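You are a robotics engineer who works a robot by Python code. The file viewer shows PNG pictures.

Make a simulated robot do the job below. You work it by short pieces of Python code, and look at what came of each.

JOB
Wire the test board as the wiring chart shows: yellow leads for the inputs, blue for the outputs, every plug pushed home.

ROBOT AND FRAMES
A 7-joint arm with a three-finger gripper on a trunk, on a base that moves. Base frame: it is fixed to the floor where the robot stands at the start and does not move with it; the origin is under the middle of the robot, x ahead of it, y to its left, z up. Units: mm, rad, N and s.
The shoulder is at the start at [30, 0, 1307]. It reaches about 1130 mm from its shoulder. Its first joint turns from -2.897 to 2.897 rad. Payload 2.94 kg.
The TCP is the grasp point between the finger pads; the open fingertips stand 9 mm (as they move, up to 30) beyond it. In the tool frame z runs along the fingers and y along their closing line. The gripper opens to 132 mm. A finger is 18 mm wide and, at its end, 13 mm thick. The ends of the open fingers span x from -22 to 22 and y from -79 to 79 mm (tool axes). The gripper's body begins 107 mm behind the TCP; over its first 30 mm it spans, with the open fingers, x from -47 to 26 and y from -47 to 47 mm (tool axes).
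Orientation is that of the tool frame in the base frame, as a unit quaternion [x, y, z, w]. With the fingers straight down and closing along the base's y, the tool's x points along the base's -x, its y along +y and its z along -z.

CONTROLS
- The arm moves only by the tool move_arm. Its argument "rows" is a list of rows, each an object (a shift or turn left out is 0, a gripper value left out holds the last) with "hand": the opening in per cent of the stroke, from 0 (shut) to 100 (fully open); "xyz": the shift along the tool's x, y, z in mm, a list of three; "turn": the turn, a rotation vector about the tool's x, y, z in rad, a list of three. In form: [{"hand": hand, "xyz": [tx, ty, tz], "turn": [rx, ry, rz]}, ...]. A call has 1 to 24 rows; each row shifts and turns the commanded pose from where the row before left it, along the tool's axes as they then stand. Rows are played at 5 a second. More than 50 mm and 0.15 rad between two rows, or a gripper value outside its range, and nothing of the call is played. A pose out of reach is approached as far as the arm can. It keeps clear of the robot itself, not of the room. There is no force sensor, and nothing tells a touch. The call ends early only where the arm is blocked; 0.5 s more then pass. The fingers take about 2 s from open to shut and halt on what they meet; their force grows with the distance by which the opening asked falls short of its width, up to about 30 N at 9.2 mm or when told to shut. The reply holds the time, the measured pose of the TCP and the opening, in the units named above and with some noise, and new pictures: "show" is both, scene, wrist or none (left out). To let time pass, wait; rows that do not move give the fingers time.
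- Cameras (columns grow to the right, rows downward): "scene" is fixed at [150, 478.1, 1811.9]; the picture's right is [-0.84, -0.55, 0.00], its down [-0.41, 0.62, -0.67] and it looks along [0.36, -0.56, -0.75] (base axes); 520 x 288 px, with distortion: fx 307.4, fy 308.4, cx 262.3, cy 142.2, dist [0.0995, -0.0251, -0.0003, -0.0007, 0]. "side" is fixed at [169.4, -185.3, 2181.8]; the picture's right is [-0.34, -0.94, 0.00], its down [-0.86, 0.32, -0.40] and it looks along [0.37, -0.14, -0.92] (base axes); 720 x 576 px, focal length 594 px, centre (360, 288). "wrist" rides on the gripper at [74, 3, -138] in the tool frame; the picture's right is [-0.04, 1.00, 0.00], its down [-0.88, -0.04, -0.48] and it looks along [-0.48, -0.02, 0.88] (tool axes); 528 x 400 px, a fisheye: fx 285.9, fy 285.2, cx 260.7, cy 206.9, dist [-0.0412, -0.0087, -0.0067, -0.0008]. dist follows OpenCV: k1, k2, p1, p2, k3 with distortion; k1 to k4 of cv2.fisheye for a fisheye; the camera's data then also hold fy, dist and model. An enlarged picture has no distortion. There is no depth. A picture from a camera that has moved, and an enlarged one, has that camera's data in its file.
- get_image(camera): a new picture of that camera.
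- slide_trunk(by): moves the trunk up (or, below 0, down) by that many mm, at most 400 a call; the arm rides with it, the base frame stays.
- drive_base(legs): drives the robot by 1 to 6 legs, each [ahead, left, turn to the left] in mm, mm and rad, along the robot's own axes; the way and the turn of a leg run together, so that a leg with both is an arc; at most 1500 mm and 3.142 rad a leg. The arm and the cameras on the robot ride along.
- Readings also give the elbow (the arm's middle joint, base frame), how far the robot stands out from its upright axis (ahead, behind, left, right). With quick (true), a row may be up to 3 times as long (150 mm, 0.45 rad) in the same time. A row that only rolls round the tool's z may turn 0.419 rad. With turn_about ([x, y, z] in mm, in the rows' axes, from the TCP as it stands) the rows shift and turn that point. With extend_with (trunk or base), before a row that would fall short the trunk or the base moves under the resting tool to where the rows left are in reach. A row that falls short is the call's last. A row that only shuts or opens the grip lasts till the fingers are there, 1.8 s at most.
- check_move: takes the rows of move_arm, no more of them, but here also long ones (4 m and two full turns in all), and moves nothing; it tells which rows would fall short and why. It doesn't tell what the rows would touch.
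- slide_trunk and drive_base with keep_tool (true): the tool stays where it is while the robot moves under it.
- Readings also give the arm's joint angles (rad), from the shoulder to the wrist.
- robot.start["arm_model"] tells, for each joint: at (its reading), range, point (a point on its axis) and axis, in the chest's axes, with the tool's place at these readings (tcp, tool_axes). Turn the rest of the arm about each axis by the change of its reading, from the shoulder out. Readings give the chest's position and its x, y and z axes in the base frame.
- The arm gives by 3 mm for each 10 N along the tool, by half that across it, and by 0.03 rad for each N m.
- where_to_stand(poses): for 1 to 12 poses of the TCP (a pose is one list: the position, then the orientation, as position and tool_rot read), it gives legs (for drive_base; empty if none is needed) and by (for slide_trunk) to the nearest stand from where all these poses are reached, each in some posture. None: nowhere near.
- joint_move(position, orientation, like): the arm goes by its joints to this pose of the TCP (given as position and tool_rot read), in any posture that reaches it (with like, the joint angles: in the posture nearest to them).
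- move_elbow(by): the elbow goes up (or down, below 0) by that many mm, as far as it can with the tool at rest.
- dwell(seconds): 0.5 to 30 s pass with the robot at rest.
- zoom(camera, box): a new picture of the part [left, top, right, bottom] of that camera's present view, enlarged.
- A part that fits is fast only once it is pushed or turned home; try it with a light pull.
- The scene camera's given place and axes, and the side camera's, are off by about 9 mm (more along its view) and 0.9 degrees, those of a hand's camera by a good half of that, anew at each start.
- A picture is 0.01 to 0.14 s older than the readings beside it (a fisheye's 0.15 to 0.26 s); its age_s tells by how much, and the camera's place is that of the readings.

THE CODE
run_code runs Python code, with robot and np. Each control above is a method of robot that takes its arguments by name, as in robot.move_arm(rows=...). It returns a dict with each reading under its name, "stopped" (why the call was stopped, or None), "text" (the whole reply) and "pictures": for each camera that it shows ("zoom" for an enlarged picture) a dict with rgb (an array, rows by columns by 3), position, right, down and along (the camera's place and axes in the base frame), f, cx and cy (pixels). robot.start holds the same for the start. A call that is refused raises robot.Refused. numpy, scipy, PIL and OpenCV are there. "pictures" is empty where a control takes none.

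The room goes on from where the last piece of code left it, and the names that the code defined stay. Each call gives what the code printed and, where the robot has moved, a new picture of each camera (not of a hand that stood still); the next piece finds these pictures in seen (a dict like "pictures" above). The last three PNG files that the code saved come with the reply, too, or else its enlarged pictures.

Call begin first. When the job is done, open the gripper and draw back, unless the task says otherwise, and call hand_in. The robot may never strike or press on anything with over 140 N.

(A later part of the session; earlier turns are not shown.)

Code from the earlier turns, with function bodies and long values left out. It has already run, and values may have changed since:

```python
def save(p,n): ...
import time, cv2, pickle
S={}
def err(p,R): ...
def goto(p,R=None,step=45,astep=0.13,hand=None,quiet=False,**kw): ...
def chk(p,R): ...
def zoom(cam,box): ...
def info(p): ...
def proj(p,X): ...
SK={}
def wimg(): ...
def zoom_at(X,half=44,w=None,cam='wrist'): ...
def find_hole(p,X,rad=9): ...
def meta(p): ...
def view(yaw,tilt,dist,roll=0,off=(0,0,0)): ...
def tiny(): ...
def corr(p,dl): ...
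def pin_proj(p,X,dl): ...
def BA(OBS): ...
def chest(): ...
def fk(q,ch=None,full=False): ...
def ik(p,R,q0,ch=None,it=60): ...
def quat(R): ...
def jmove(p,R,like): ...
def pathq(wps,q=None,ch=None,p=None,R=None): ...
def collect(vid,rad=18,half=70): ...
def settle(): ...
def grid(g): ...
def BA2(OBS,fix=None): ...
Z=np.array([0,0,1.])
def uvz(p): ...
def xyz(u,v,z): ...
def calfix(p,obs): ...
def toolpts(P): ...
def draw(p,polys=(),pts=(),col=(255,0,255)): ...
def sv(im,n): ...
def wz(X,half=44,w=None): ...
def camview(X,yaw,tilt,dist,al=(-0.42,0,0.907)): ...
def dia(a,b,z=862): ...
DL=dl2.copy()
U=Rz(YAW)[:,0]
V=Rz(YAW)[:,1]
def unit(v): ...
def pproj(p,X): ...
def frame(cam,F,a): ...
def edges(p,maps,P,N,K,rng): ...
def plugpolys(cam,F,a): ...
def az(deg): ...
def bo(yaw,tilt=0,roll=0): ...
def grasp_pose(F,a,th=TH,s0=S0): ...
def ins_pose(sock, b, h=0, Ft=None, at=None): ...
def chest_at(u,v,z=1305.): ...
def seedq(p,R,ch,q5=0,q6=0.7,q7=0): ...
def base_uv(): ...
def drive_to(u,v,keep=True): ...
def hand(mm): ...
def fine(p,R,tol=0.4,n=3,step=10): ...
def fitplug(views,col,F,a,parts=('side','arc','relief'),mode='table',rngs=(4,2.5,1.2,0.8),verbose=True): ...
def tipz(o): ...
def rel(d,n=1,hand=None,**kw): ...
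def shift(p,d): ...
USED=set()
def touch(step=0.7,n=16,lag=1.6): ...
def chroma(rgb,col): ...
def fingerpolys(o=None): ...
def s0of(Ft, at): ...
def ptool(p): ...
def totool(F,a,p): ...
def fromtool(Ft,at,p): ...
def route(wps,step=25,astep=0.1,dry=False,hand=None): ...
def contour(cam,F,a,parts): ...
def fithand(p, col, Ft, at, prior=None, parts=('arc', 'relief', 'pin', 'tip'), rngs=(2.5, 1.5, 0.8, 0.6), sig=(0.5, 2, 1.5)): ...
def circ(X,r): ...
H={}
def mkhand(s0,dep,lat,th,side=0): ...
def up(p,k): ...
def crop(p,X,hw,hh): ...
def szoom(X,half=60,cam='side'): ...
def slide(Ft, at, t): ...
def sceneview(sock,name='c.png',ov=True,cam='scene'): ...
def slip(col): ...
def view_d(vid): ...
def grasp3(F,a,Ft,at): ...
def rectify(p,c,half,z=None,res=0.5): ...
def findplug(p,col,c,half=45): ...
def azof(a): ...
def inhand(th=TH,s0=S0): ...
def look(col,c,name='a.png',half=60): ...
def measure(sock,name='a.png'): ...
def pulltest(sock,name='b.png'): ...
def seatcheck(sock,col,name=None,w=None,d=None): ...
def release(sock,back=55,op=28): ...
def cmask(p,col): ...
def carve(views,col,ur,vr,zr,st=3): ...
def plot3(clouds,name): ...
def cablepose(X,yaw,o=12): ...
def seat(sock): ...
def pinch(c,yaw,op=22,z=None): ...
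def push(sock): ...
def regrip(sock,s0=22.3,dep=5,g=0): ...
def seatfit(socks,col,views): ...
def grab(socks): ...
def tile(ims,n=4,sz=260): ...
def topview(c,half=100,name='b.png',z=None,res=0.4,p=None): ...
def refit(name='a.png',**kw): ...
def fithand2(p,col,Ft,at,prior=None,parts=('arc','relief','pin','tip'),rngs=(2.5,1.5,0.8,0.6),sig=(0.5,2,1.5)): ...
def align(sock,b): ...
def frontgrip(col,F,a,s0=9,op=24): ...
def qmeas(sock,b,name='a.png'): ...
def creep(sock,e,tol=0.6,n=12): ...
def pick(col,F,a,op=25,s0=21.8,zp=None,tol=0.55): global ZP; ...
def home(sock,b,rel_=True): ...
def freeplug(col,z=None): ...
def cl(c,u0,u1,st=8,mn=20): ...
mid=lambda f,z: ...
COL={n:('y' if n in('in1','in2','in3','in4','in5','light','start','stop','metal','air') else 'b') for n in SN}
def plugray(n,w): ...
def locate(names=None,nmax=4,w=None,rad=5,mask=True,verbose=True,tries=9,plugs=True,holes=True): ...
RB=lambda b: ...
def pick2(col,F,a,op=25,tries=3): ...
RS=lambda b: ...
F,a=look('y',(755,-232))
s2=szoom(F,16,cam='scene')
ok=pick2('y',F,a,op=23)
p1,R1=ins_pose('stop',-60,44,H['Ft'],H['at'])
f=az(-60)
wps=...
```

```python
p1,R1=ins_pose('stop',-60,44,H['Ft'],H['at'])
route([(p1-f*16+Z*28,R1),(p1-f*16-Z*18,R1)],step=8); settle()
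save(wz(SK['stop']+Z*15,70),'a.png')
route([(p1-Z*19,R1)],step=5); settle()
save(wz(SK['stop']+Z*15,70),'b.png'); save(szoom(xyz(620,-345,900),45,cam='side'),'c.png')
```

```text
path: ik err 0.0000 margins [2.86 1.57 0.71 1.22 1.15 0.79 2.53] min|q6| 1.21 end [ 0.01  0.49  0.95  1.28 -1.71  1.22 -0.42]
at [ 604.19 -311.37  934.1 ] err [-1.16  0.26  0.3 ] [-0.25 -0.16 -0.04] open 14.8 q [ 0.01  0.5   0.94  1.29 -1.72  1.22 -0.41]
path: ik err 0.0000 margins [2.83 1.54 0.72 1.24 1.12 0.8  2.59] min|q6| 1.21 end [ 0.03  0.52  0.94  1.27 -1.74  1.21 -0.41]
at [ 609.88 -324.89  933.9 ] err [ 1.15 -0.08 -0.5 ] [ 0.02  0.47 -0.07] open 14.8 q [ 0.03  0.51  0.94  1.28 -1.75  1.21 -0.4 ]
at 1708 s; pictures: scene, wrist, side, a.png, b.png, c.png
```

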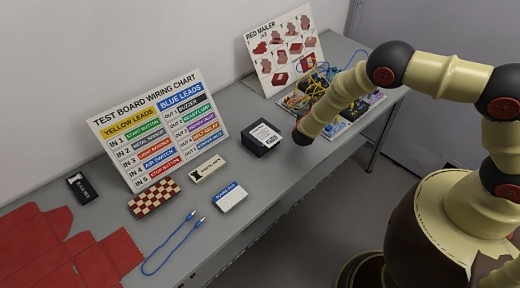

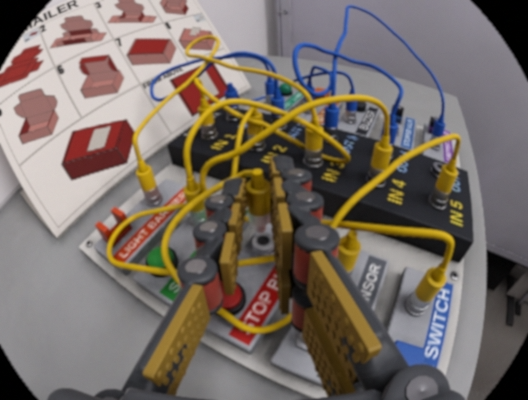

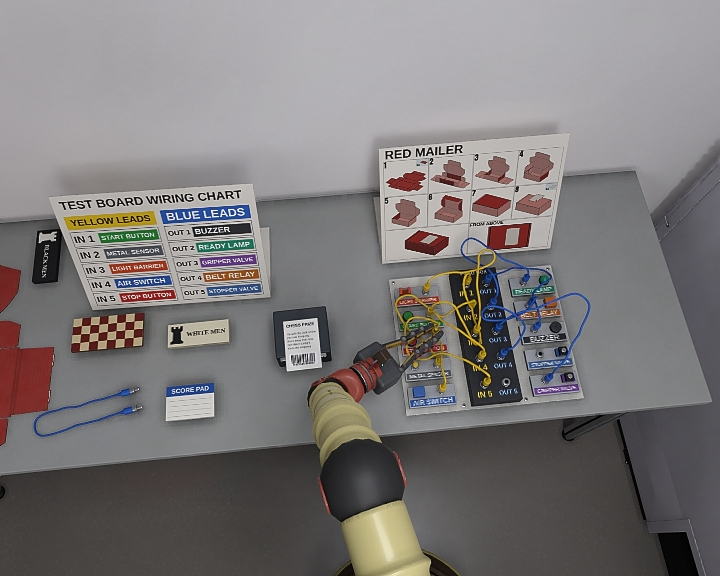

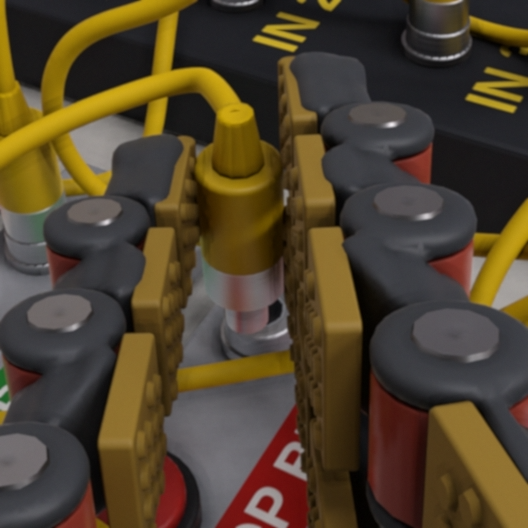

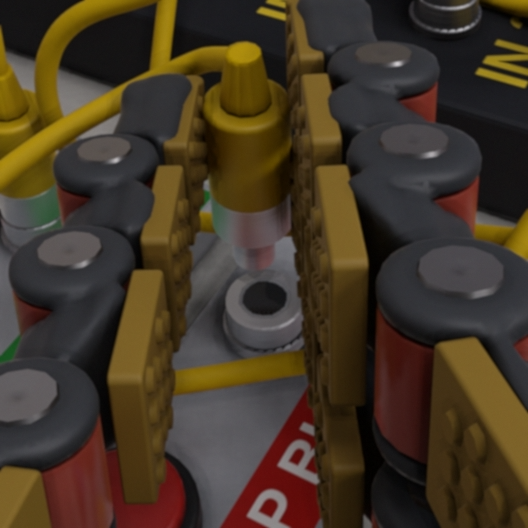

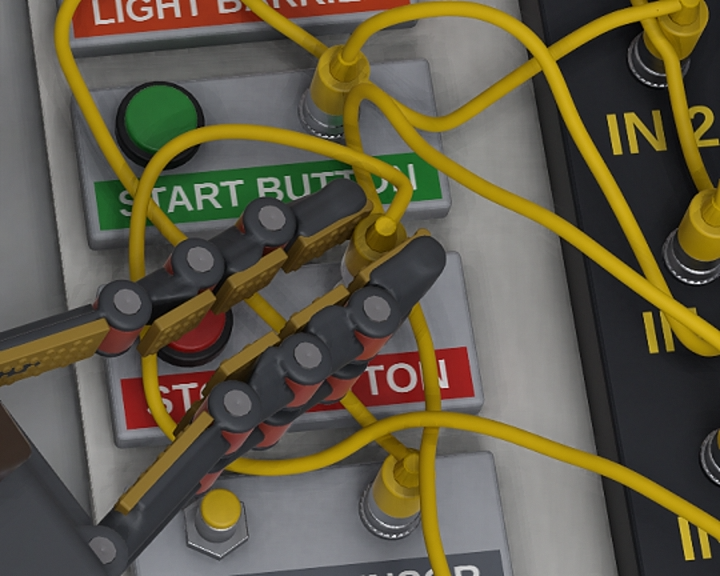

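```python
w=corr(wimg(),DL); d=locate(w=w); wv=shift(wz(SK['stop']+Z*20,45,w),d); sv1=szoom(xyz(620,-350,900),22,cam='side')
def marks(p,pts,name):
    im=p['rgb'].copy()
    for X,t in pts:
        u,v=pproj(p,np.array([X]))[0]; cv2.circle(im,(int(u),int(v)),2,(255,0,255),-1); cv2.putText(im,t,(int(u)+3,int(v)),0,0.35,(255,0,255),1)
    sv(im,name)
pts=[(xyz(u,v,z),'%d/%d'%(-v,z)) for u in (633,) for v in (-348,-358,-368) for z in (885,895,905)]
marks(wv,pts,'a.png'); marks(sv1,[(xyz(u,v,z),'%d/%d'%(-v,z)) for u in (600,645) for v in (-348,-358,-368) for z in (885,905)]+[(SK['stop'],'S'),(SK['metal']+Z*38,'Mtop')],'b.png')
```

```text
locate ['stop', 'air', 'in4', 'light', 0.36] [-0.87  0.94 -0.41]
at 1708 s; pictures: a.png, b.png
```

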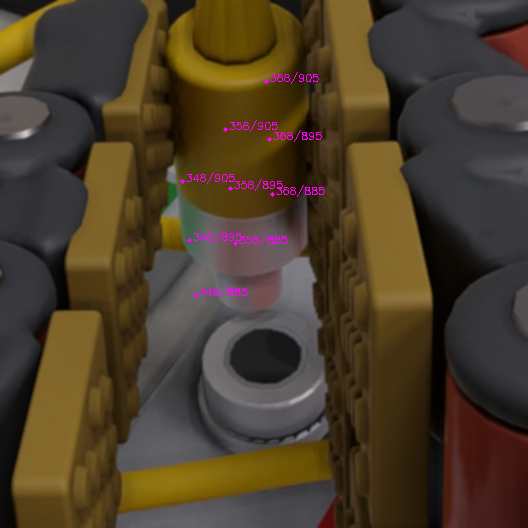

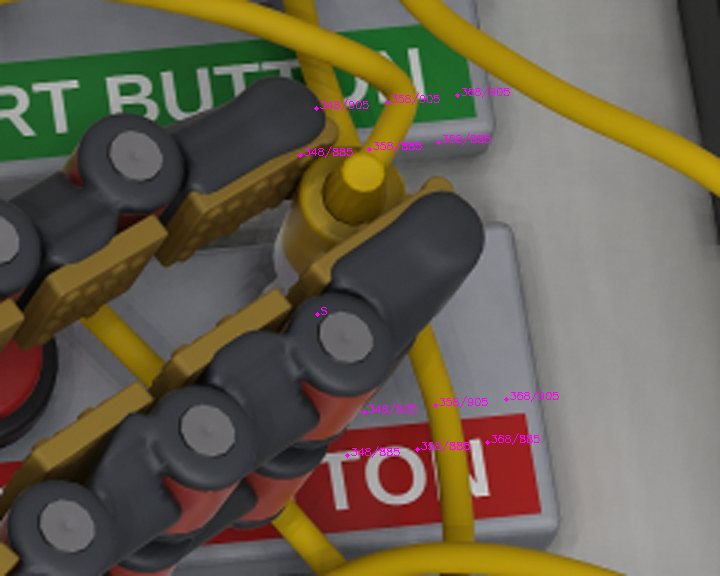

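```python
P0=S['p'].copy(); rel(-f*20,4); settle()
w=corr(wimg(),DL); wv=wz(SK['stop']+Z*20,55,w); marks(wv,[(xyz(u,v,z),'%d/%d'%(-v,z)) for u in (623,) for v in (-348,-358) for z in (895,905,915)],'a.png')
rel(-Z*10,3); settle(); rel(f*20,5); settle()
w=corr(wimg(),DL); d=locate(w=w); wv=shift(wz(SK['stop']+Z*15,55,w),d); marks(wv,[(xyz(u,v,z),'%d/%d'%(-v,z)) for u in (640,) for v in (-348,-358) for z in (885,895,905)],'b.png')
sv1=szoom(xyz(620,-350,900),22,cam='side'); marks(sv1,[(xyz(u,v,z),'%d/%d'%(-v,z)) for u in (600,645) for v in (-348,-358,-368) for z in (885,905)]+[(SK['stop'],'S')],'c.png'); e=measure('stop',None)
```

```text
locate ['air', 'light', 'in3', 'in5', 0.38] [-1.34  0.64 -0.19]
  tip-socket [0.62 1.41 4.19] axis [ 0.01  0.   -1.  ] corr [-1.33  0.64 -0.19] ['air', 'light', 'in3', 'in5', 0.39] slip -0.03 open 14.8
at 1713 s; pictures: scene, wrist, side, a.png, b.png, c.png
```

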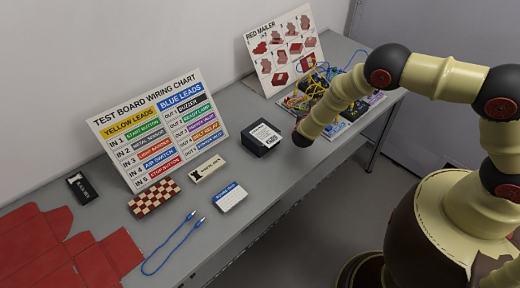

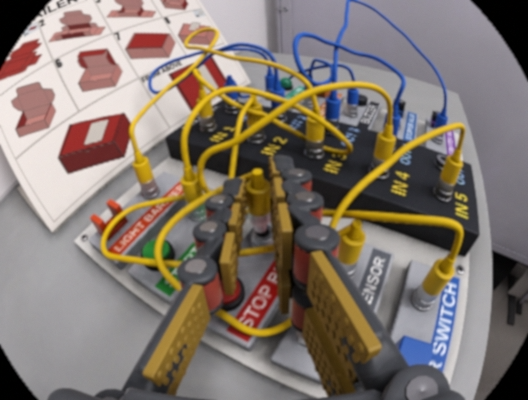

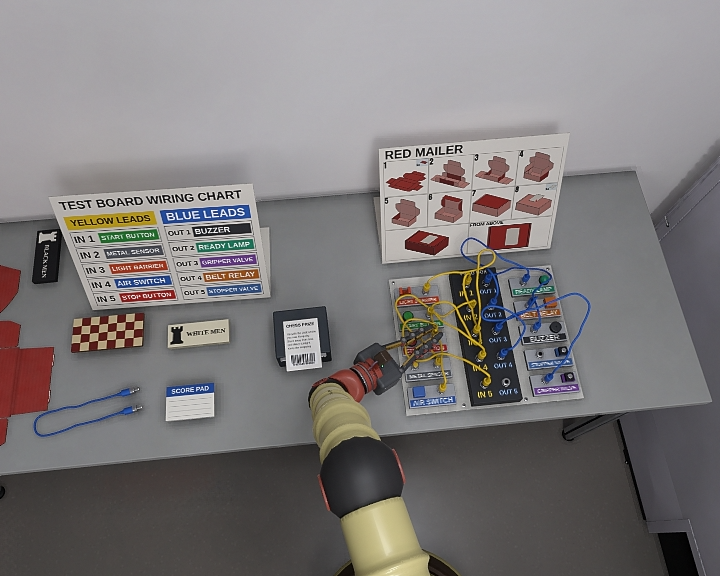

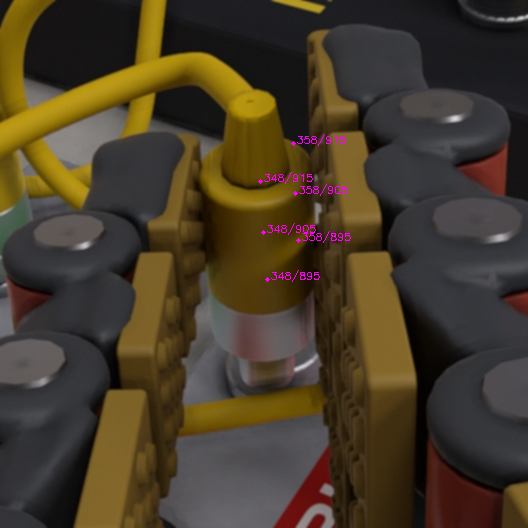

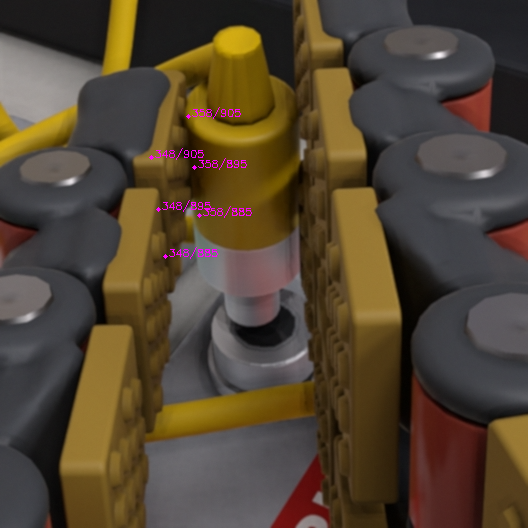

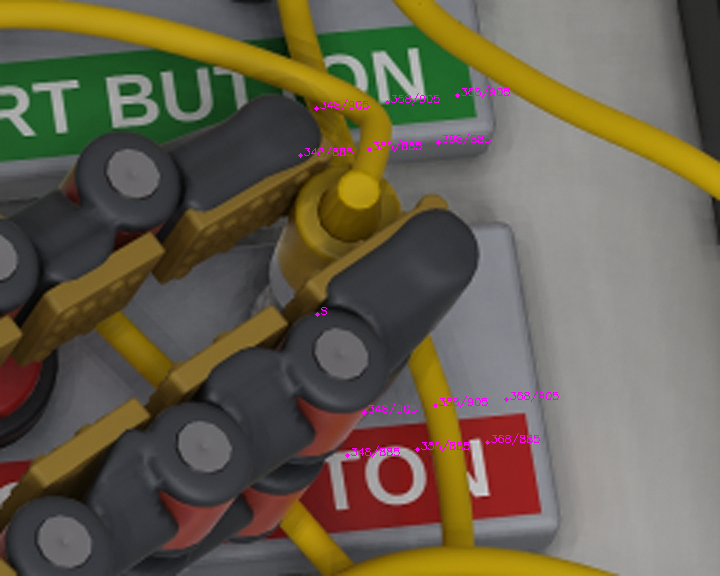

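```python
import inspect
print(e, H.keys())
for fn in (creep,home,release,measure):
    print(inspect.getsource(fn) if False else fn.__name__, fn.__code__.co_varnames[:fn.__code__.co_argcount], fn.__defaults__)
p=robot.get_image(camera='wrist')['pictures']['wrist']
from PIL import Image
Image.fromarray(p['rgb']).resize((1056,800),Image.LANCZOS).save('w.png')
X=SK['stop']
print(X, uvz(X) if len(X)==3 else None)
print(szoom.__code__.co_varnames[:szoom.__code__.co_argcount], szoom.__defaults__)
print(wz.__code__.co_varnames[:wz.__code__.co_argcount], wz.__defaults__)
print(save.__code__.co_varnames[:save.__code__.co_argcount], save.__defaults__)
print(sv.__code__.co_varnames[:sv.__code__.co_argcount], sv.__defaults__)
```

```text
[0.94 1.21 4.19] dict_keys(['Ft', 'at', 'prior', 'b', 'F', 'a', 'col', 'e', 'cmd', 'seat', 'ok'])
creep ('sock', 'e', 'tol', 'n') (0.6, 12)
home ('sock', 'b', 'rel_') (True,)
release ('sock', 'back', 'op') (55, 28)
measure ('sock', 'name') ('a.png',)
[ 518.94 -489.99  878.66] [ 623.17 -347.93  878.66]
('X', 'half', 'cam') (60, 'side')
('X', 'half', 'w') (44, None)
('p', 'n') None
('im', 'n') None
at 1713 s; pictures: w.png
```

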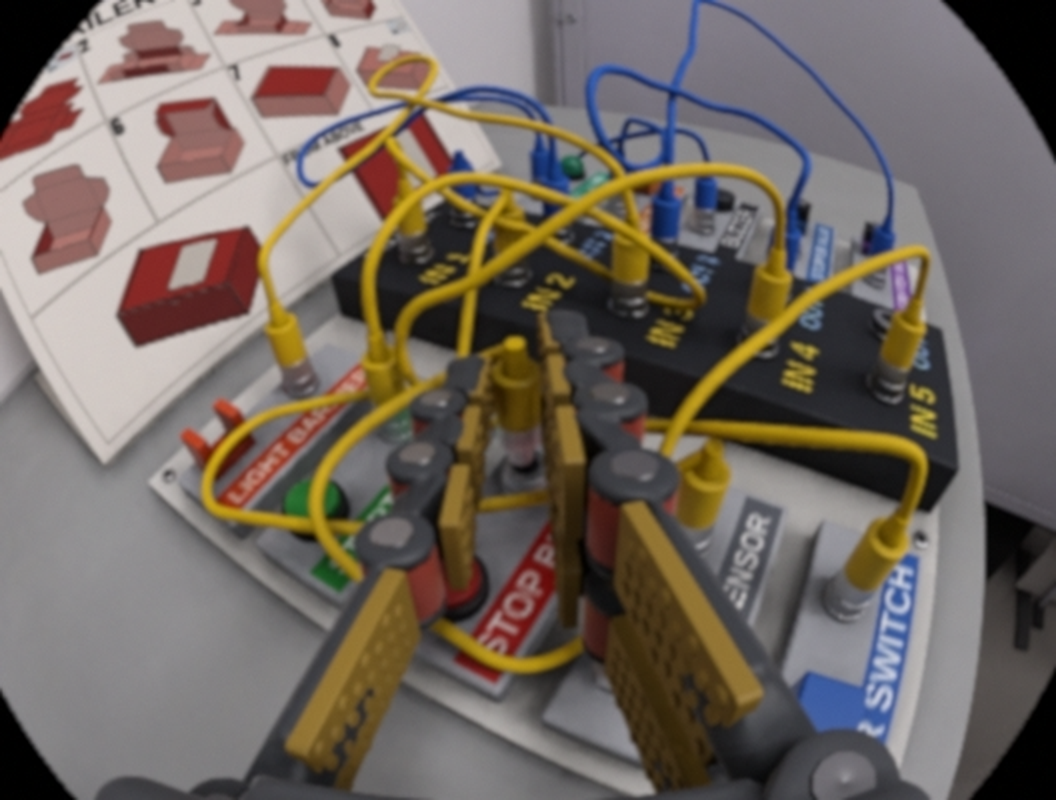

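```python
X=SK['stop']+np.array([0,0,12.])
a=wz(X,40); print(type(a), a.keys() if isinstance(a,dict) else '')
save(a,'a.png')
b_=szoom(X,60,'side'); save(b_,'b.png')
c_=szoom(X,70,'scene'); save(c_,'c.png')
```

```text
<class 'dict'> dict_keys(['position', 'right', 'down', 'along', 'f', 'cx', 'cy', 'age_s', 'rgb'])
at 1713 s; pictures: a.png, b.png, c.png
```

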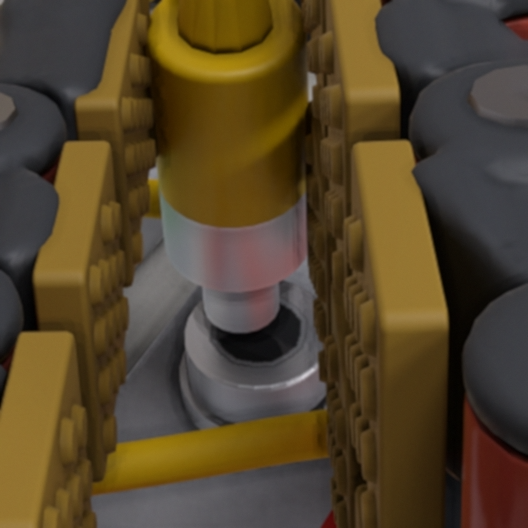

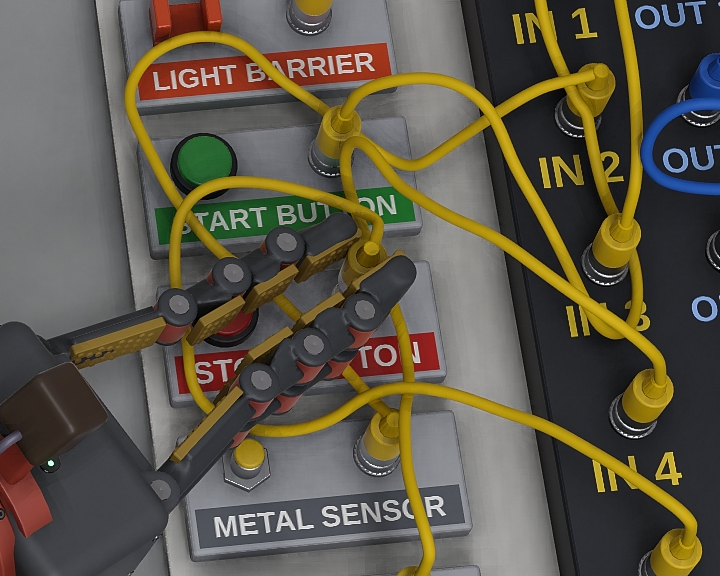

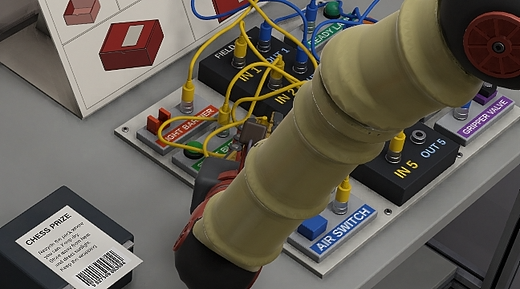

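```python
e=measure('stop'); print(e)
e=creep('stop',e); print(e,H['ok'])
```

```text
tip-socket [0.61 1.41 4.19] axis [ 0.01  0.   -1.  ] corr [-1.34  0.64 -0.19] ['air', 'light', 'in3', 'in5', 0.39] slip -0.01 open 14.8
[0.94 1.21 4.19]
  tip-socket [0.32 0.56 2.55] axis [ 0.01  0.   -1.  ] corr [-2.21  0.88 -0.07] ['air', 'light', 'in3', 'in5', 0.23] slip -0.01 open 14.8
  tip-socket [-0.47  0.24  1.24] axis [ 0.01  0.   -1.  ] corr [-1.26  1.92  0.16] ['air', 'light', 'in3', 'in5', 0.25] slip -0.01 open 14.8
centred
[-0.4   0.35  1.24] True
at 1715 s; pictures: scene, wrist, side, a.png
```

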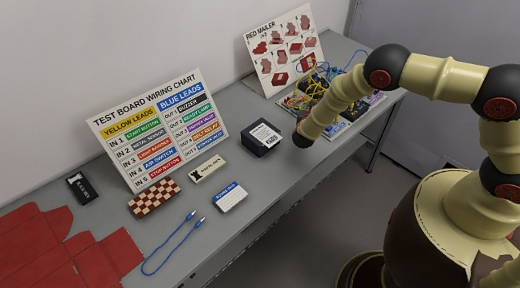

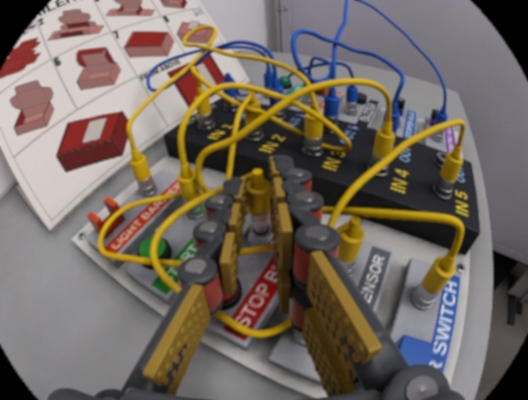

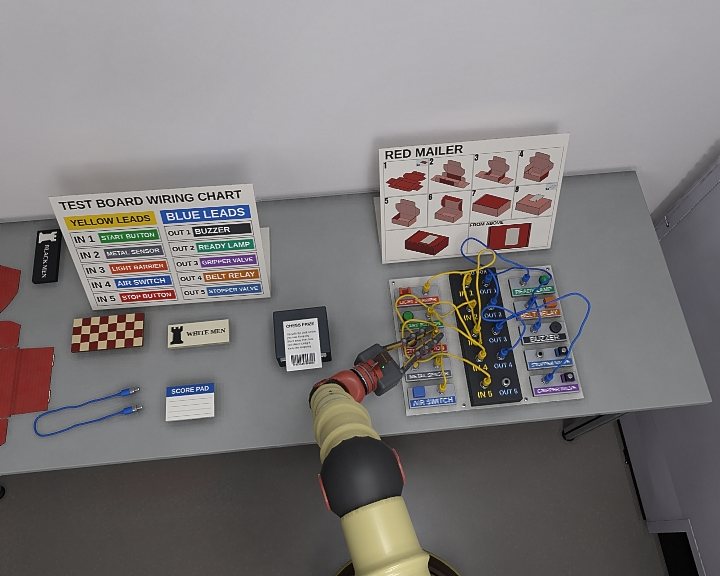

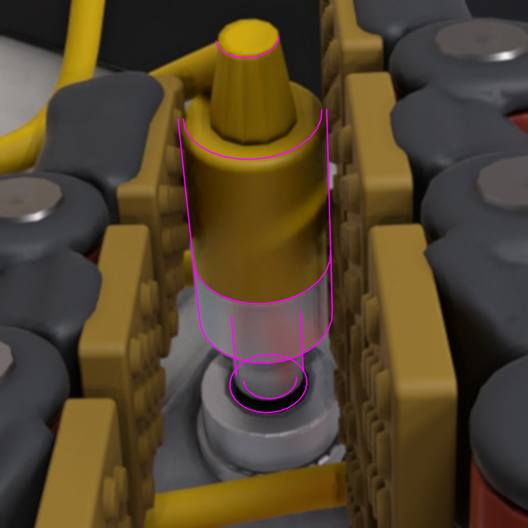

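```python
r=home('stop',-60,rel_=False); print(r,H['cmd'],H['seat'])
```

```text
cmd -3.5 depth -3.02 fwd -0.30 side -0.24 tilt 0.37 slip 0.06 open 14.8 ['air', 'start', 'in3', 'in5', 0.21]
cmd -11.0 depth -7.11 fwd -0.40 side 0.10 tilt 0.81 slip -0.01 open 14.8 ['air', 'start', 'in3', 'in5', 0.26]
cmd -16.0 depth -11.04 fwd -0.45 side 0.19 tilt 0.84 slip -0.07 open 14.8 ['air', 'start', 'in3', 'in5', 0.24]
True -16.0 [  1.8   -1.23 -10.72]
at 1719 s; pictures: scene, wrist, side, a.png
```

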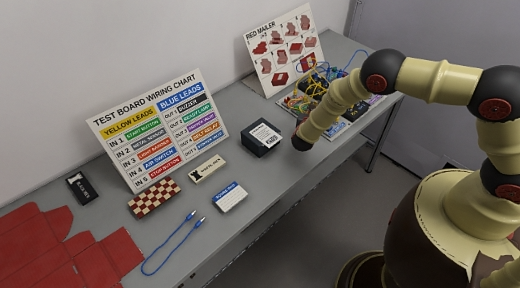

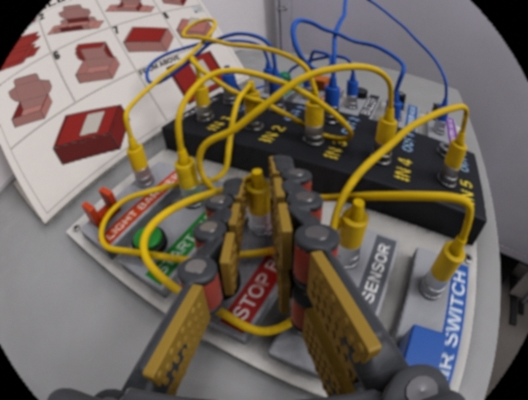

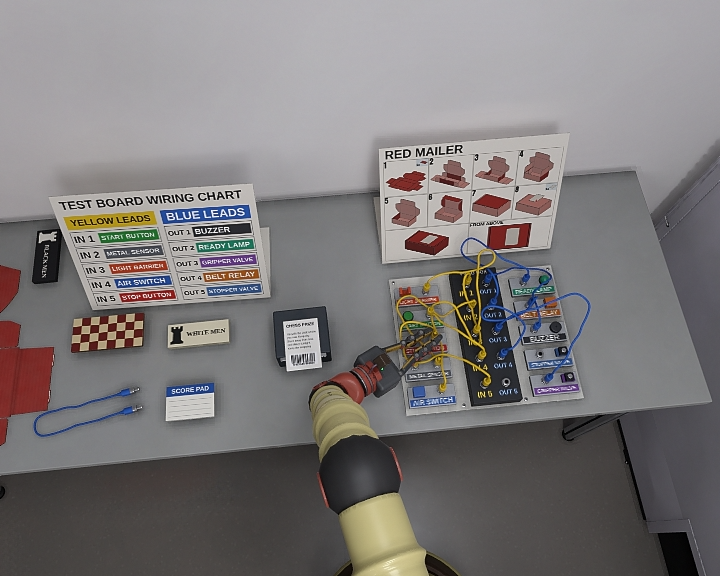

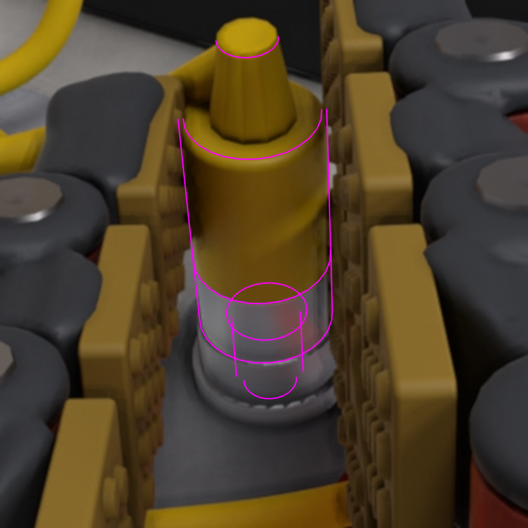

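```python
rel(Z*max(0,-H['cmd']-12.5),2); r=release('stop',back=32,op=23); print(r)
X=SK['stop']+np.array([0,0,12.])
b_=szoom(X,60,'side'); save(b_,'b.png')
```

```text
stop collar gap -0.51 ['air', 'start', 'in3', 'in5', 0.22]
-0.5078557141352151
at 1723 s; pictures: scene, wrist, side, c.png, b.png
```

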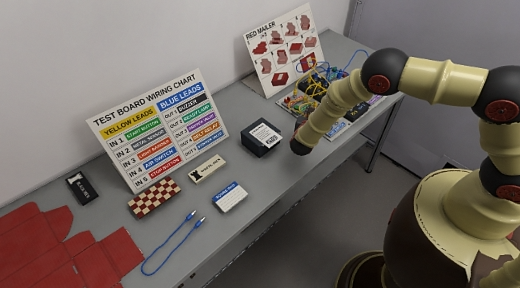

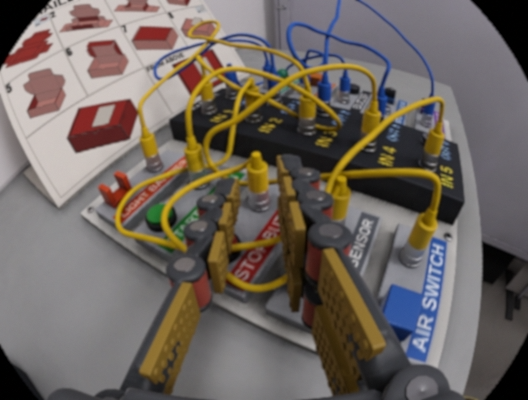

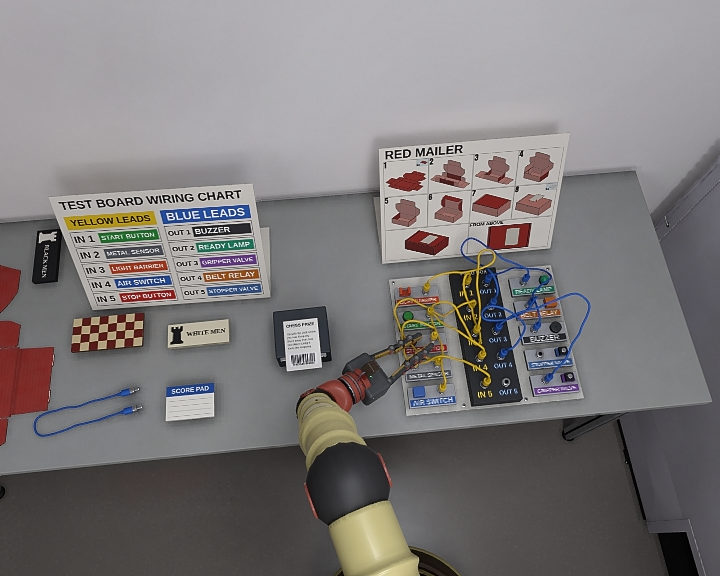

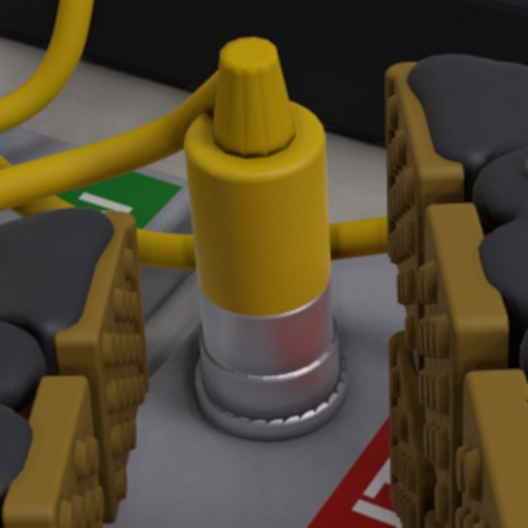

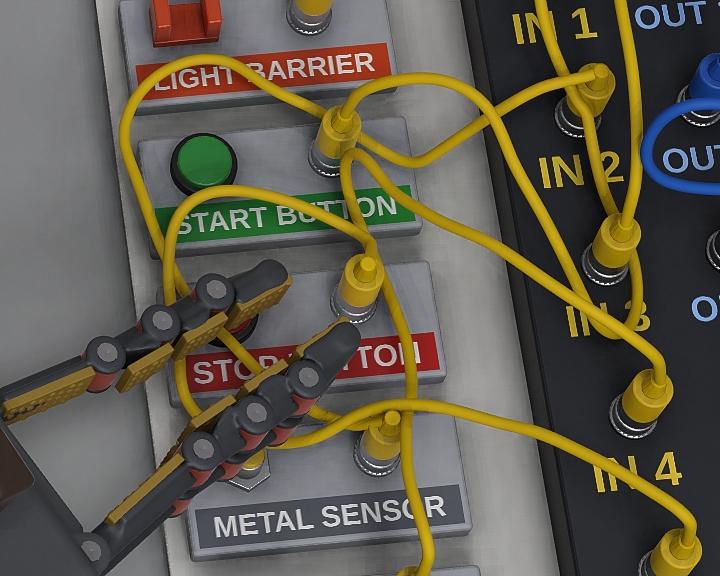

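```python
rel(Z*30,3)
X=SK['stop']+np.array([0,0,12.])
b_=szoom(X,70,'side'); save(b_,'b.png')
p=wimg(); Image.fromarray(p['rgb']).resize((1056,800),Image.LANCZOS).save('w.png')
print(S.keys())
```

```text
dict_keys(['p', 'R', 'o', 'q', 'r'])
at 1724 s; pictures: scene, wrist, side, b.png, w.png
```

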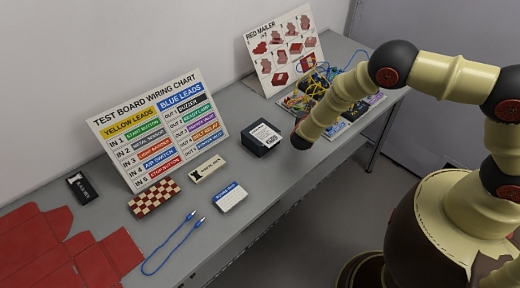

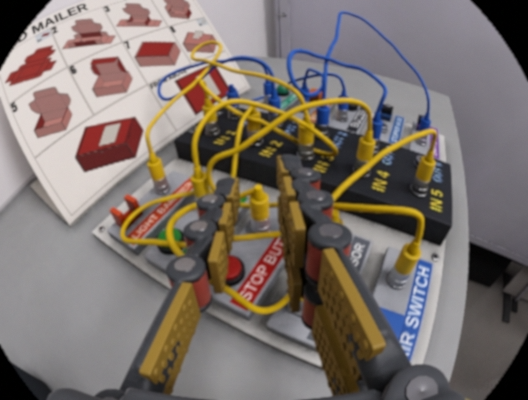

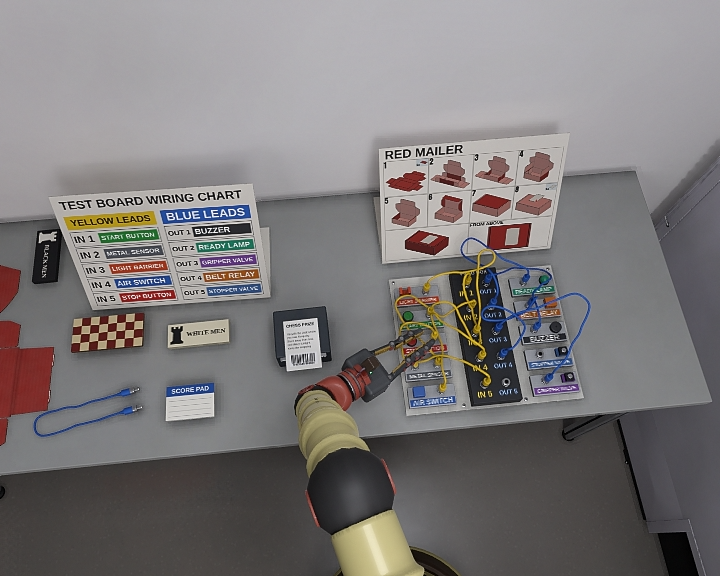

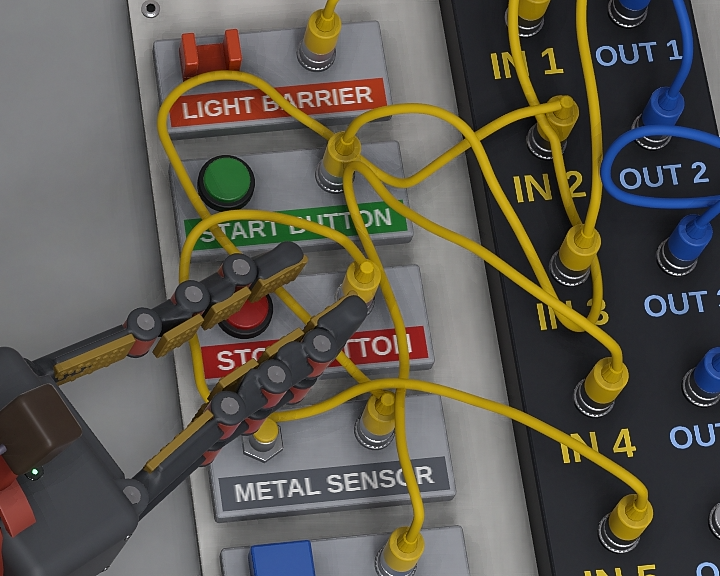

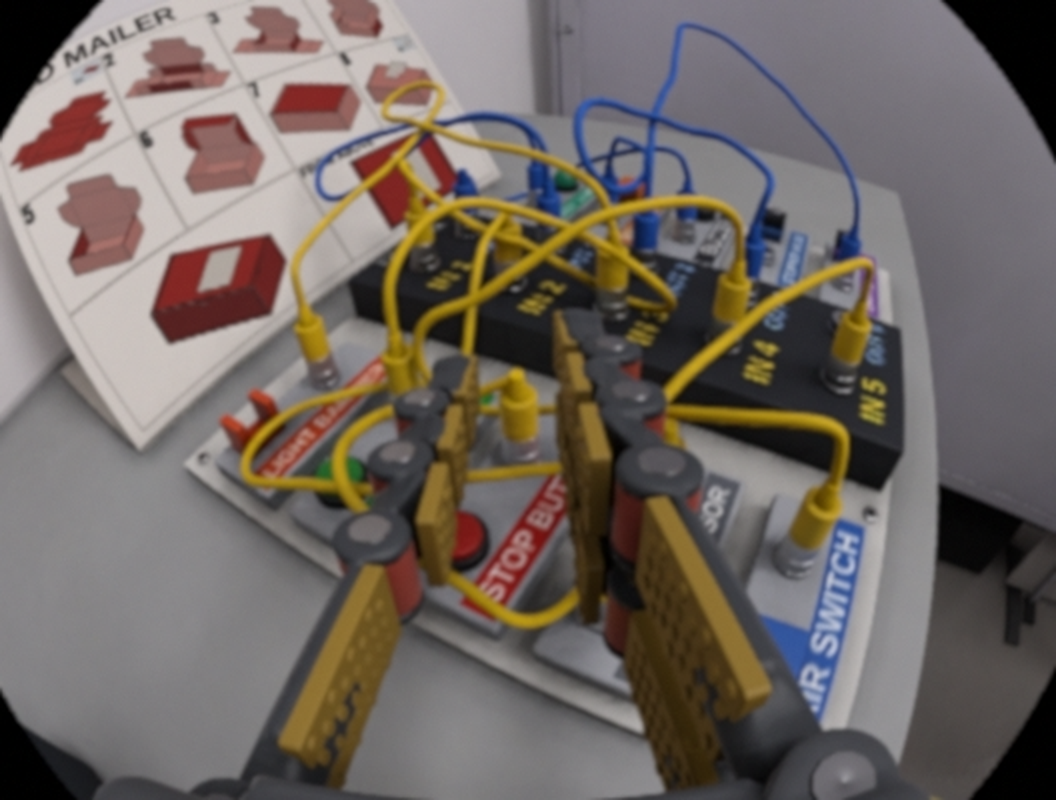

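```python
rel(Z*70,3)
rel(Z*180,5)
print(uvz(S['p']), S['q'].round(2))
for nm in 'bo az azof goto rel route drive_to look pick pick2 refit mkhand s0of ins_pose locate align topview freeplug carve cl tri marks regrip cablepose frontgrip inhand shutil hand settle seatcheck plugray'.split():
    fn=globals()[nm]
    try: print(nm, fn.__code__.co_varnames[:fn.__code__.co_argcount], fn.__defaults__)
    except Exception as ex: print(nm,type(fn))
print({k:(v if not isinstance(v,(list,dict)) or len(str(v))<200 else '...') for k,v in S['r'].items() if k not in('pictures','text')})
print(USED, COL)
```

```text
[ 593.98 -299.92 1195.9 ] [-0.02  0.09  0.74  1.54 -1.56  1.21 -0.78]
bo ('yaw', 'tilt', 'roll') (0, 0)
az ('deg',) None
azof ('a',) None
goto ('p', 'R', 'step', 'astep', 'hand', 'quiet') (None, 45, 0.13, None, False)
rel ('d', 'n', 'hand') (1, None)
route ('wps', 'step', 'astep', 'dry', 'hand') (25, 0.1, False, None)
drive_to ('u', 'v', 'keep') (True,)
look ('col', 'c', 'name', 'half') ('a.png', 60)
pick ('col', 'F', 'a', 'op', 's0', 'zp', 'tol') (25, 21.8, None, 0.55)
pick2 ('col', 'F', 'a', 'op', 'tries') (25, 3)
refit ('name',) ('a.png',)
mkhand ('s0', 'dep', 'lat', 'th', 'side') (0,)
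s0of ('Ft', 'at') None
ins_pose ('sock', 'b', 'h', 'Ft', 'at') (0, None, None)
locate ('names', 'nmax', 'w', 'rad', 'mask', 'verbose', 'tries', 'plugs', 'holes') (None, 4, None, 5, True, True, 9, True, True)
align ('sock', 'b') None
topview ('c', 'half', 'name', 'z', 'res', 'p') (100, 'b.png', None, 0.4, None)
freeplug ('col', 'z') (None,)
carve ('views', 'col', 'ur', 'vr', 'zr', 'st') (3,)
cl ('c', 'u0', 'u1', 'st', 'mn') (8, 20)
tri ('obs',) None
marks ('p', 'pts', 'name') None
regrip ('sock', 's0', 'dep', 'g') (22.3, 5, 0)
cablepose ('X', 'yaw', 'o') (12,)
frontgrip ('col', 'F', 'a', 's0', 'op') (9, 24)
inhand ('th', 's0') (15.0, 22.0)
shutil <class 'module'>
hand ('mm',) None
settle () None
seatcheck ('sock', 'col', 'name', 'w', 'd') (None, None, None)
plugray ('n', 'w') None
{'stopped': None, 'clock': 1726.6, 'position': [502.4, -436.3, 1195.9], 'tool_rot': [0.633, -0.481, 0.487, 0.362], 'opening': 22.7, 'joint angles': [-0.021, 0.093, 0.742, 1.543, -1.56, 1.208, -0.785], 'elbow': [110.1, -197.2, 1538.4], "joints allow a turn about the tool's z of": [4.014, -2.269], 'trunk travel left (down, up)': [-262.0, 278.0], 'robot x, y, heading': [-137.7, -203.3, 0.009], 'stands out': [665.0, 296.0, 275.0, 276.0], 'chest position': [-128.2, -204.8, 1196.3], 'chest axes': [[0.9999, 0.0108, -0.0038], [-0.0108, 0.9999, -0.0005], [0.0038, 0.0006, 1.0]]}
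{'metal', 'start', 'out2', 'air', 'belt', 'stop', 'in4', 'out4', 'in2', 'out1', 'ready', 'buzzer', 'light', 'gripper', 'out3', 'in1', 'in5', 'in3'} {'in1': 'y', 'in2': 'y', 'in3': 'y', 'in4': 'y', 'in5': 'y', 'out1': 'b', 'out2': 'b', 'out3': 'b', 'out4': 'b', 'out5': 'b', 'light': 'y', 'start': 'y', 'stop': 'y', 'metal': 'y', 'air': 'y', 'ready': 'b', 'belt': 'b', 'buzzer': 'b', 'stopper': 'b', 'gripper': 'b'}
at 1727 s; pictures: scene, wrist, side
```

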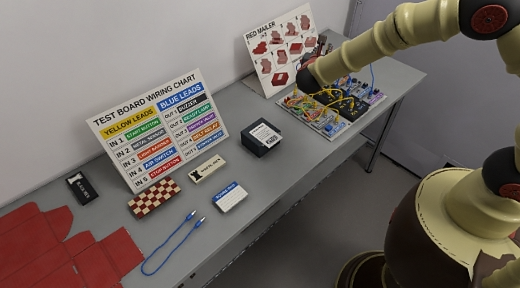

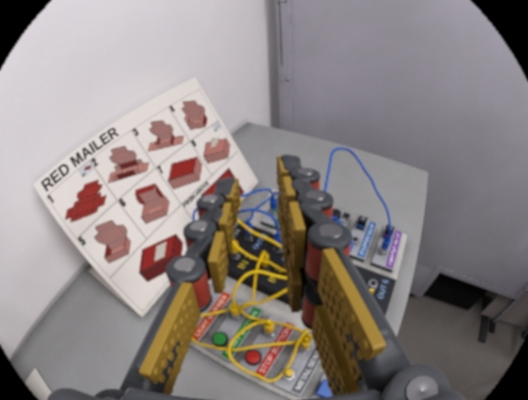

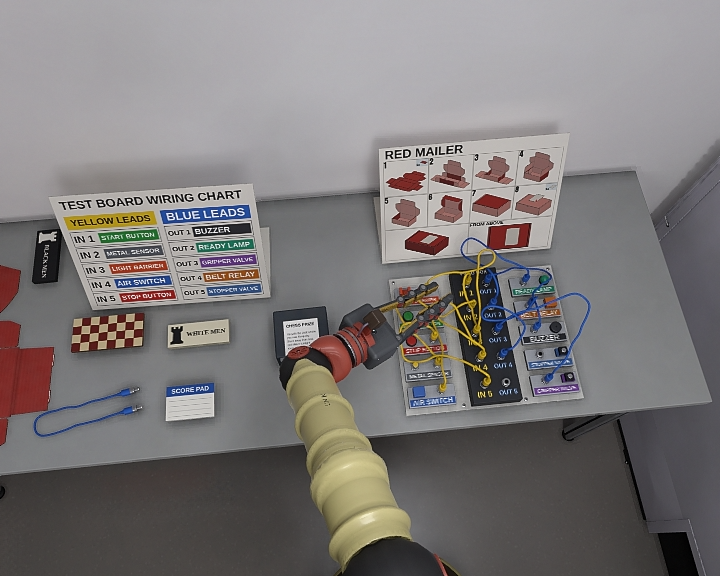

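```python
np.set_printoptions(precision=2,suppress=True)
B=np.array([U,V,Z])
for d in (0,90,-60): print('az',d,B@az(d))
for a_ in ((0,0),(0,15),(90,15),(-90,15),(180,-75),(120,-75),(268,-75)):
    R=bo(*a_); print(a_,'x',B@R[:,0],'y',B@R[:,1],'z',B@R[:,2])
print('now','x',B@S['R'][:,0],'z',B@S['R'][:,2])
import inspect
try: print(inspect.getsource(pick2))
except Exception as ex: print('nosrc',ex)
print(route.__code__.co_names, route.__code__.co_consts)
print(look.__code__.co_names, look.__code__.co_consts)
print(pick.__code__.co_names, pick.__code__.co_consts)
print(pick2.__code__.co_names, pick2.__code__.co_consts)
topview((550,420),220,'b.png')
```

```text
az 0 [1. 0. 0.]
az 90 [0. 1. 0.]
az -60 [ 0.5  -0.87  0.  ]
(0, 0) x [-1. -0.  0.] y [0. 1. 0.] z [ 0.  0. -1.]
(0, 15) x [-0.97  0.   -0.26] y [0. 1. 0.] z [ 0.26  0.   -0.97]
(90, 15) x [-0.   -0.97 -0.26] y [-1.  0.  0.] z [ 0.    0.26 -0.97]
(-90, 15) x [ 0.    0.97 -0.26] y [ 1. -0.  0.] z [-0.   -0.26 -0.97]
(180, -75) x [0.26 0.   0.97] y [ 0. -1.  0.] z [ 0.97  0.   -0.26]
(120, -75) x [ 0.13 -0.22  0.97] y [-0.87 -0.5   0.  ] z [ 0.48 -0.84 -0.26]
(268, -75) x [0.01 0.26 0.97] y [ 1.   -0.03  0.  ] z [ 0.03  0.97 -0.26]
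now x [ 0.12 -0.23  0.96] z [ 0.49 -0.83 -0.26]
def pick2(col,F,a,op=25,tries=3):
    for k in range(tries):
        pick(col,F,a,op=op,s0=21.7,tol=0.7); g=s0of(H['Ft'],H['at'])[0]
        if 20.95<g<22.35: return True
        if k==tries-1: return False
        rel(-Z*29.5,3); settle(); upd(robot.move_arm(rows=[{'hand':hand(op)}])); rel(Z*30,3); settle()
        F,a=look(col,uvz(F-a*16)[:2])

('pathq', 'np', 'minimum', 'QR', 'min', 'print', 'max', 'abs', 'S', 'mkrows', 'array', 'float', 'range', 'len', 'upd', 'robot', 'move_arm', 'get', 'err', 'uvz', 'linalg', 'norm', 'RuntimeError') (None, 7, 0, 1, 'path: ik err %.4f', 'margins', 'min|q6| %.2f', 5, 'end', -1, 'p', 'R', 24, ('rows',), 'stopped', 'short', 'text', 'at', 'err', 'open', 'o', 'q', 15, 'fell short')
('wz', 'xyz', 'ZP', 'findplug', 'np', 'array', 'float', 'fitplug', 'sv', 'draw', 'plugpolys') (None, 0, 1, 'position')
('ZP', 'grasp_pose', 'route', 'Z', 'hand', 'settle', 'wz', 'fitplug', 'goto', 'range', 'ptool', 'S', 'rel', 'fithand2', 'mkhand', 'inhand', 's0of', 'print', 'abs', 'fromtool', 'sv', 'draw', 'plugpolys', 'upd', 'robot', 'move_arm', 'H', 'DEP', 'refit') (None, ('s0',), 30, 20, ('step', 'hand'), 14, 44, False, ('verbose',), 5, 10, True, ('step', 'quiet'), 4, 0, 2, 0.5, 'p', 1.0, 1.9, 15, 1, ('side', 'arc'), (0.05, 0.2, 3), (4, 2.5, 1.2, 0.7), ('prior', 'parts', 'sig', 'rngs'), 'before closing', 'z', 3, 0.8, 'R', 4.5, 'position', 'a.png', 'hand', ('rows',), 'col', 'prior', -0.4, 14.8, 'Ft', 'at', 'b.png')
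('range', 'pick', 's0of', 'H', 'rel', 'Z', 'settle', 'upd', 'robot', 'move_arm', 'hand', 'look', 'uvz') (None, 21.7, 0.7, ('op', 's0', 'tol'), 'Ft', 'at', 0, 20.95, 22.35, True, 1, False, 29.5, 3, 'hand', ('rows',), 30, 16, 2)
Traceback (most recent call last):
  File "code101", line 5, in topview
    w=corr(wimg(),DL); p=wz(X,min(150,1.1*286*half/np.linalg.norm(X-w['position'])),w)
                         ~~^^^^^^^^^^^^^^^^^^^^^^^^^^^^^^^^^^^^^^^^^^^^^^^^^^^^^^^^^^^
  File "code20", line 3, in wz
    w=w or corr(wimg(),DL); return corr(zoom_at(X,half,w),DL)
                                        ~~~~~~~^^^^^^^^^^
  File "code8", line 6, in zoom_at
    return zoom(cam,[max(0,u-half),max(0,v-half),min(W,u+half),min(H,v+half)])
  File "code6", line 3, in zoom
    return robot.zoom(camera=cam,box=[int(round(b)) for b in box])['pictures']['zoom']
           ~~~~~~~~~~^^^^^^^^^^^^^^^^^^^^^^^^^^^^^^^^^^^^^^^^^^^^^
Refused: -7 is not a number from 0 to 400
at 1727 s; pictures: none, as the robot has not moved
```

```python
wps=[(xyz(560,-260,1220),bo(110,-45)),(xyz(540,-220,1200),bo(60,-15)),(xyz(520,-180,1180),bo(0,5))]
Q=route(wps,dry=True)
print(Q[::3].round(2))
print(base_uv())
```

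```text
path: ik err 0.0000 margins [2.67 1.48 0.88 1.03 1.41 0.64 1.76] min|q6| 1.03 end [ 0.18  0.01  0.54  1.47 -0.01  1.03  0.08]
[[-0.02  0.09  0.71  1.54 -1.45  1.17 -0.86  0.  ]
 [-0.01  0.07  0.59  1.51 -1.11  1.13 -1.09  0.  ]
 [ 0.01  0.11  0.51  1.45 -0.82  1.18 -1.22  0.  ]
 [ 0.04  0.16  0.48  1.37 -0.65  1.26 -1.15  0.  ]
 [ 0.08  0.21  0.45  1.31 -0.48  1.32 -1.06  0.  ]
 [ 0.13  0.23  0.43  1.27 -0.32  1.36 -0.96  0.  ]
 [ 0.17  0.23  0.43  1.27 -0.19  1.36 -0.82  0.  ]
 [ 0.18  0.18  0.45  1.31 -0.13  1.3  -0.6   0.  ]
 [ 0.19  0.13  0.48  1.35 -0.07  1.22 -0.38  0.  ]
 [ 0.19  0.07  0.51  1.41 -0.03  1.13 -0.16  0.  ]
 [ 0.18  0.01  0.54  1.47 -0.01  1.03  0.08  0.  ]]
[ -83.7  -230.84]
at 1727 s; pictures: none, as the robot has not moved
```

```python
route(wps)
drive_to(-70,280,keep=False)
print(S['r']['stopped'],S['r']['robot x, y, heading'])
```

```text
path: ik err 0.0000 margins [2.67 1.48 0.88 1.03 1.41 0.64 1.76] min|q6| 1.03 end [ 0.18  0.01  0.54  1.47 -0.01  1.03  0.08]
at [ 518.22 -178.48 1179.8 ] err [ 1.78 -1.52  0.2 ] [0.12 0.42 0.08] open 22.7 q [ 0.18  0.    0.53  1.48 -0.01  1.02  0.09]
base [-67.43 270.94] tool [ 528.99  336.04 1180.  ] [ 0.18  0.    0.53  1.48 -0.01  1.02  0.09]
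None [1.0, 279.2, 0.024]
at 1736 s; pictures: scene, wrist, side
```

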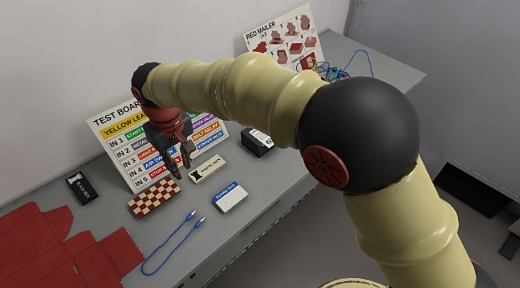

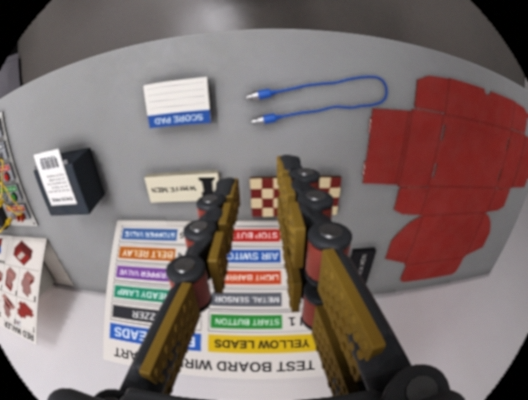

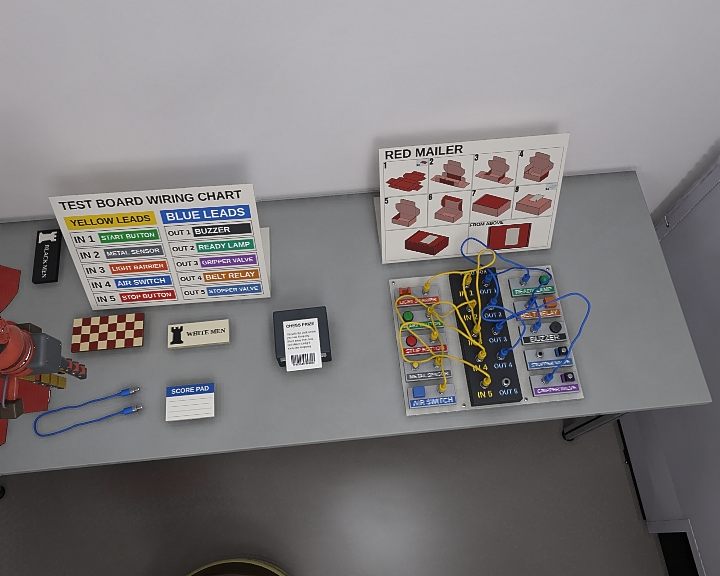

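```python
wps=[(xyz(535,340,1060),bo(-90,15)),(xyz(535,335,930),bo(-90,15))]
route(wps,dry=True)
route(wps,hand=hand(25)); settle()
topview((550,360),90,'b.png')
F,a=look('b',(532,338)); print(uvz(F),azof(a))
```

```text
path: ik err 0.0000 margins [2.69 1.47 0.9  1.07 2.5  1.   0.96] min|q6| 0.79 end [ 0.07  0.32  0.76  1.36 -0.36  0.79  2.05]
path: ik err 0.0000 margins [2.69 1.47 0.9  1.07 2.5  1.   0.96] min|q6| 0.79 end [ 0.07  0.32  0.76  1.36 -0.36  0.79  2.05]
at [532.88 333.72 928.5 ] err [2.12 1.28 1.5 ] [ 0.01  0.14 -0.02] open 24.7 q [ 0.07  0.31  0.76  1.38 -0.37  0.78  2.05]
fit [534.83 321.69 856.  ] az -79.3 el 0.0 n 44 med res 0.06
[534.83 321.69 856.  ] -79.32536070598528
at 1742 s; pictures: scene, wrist, side, b.png, a.png
```

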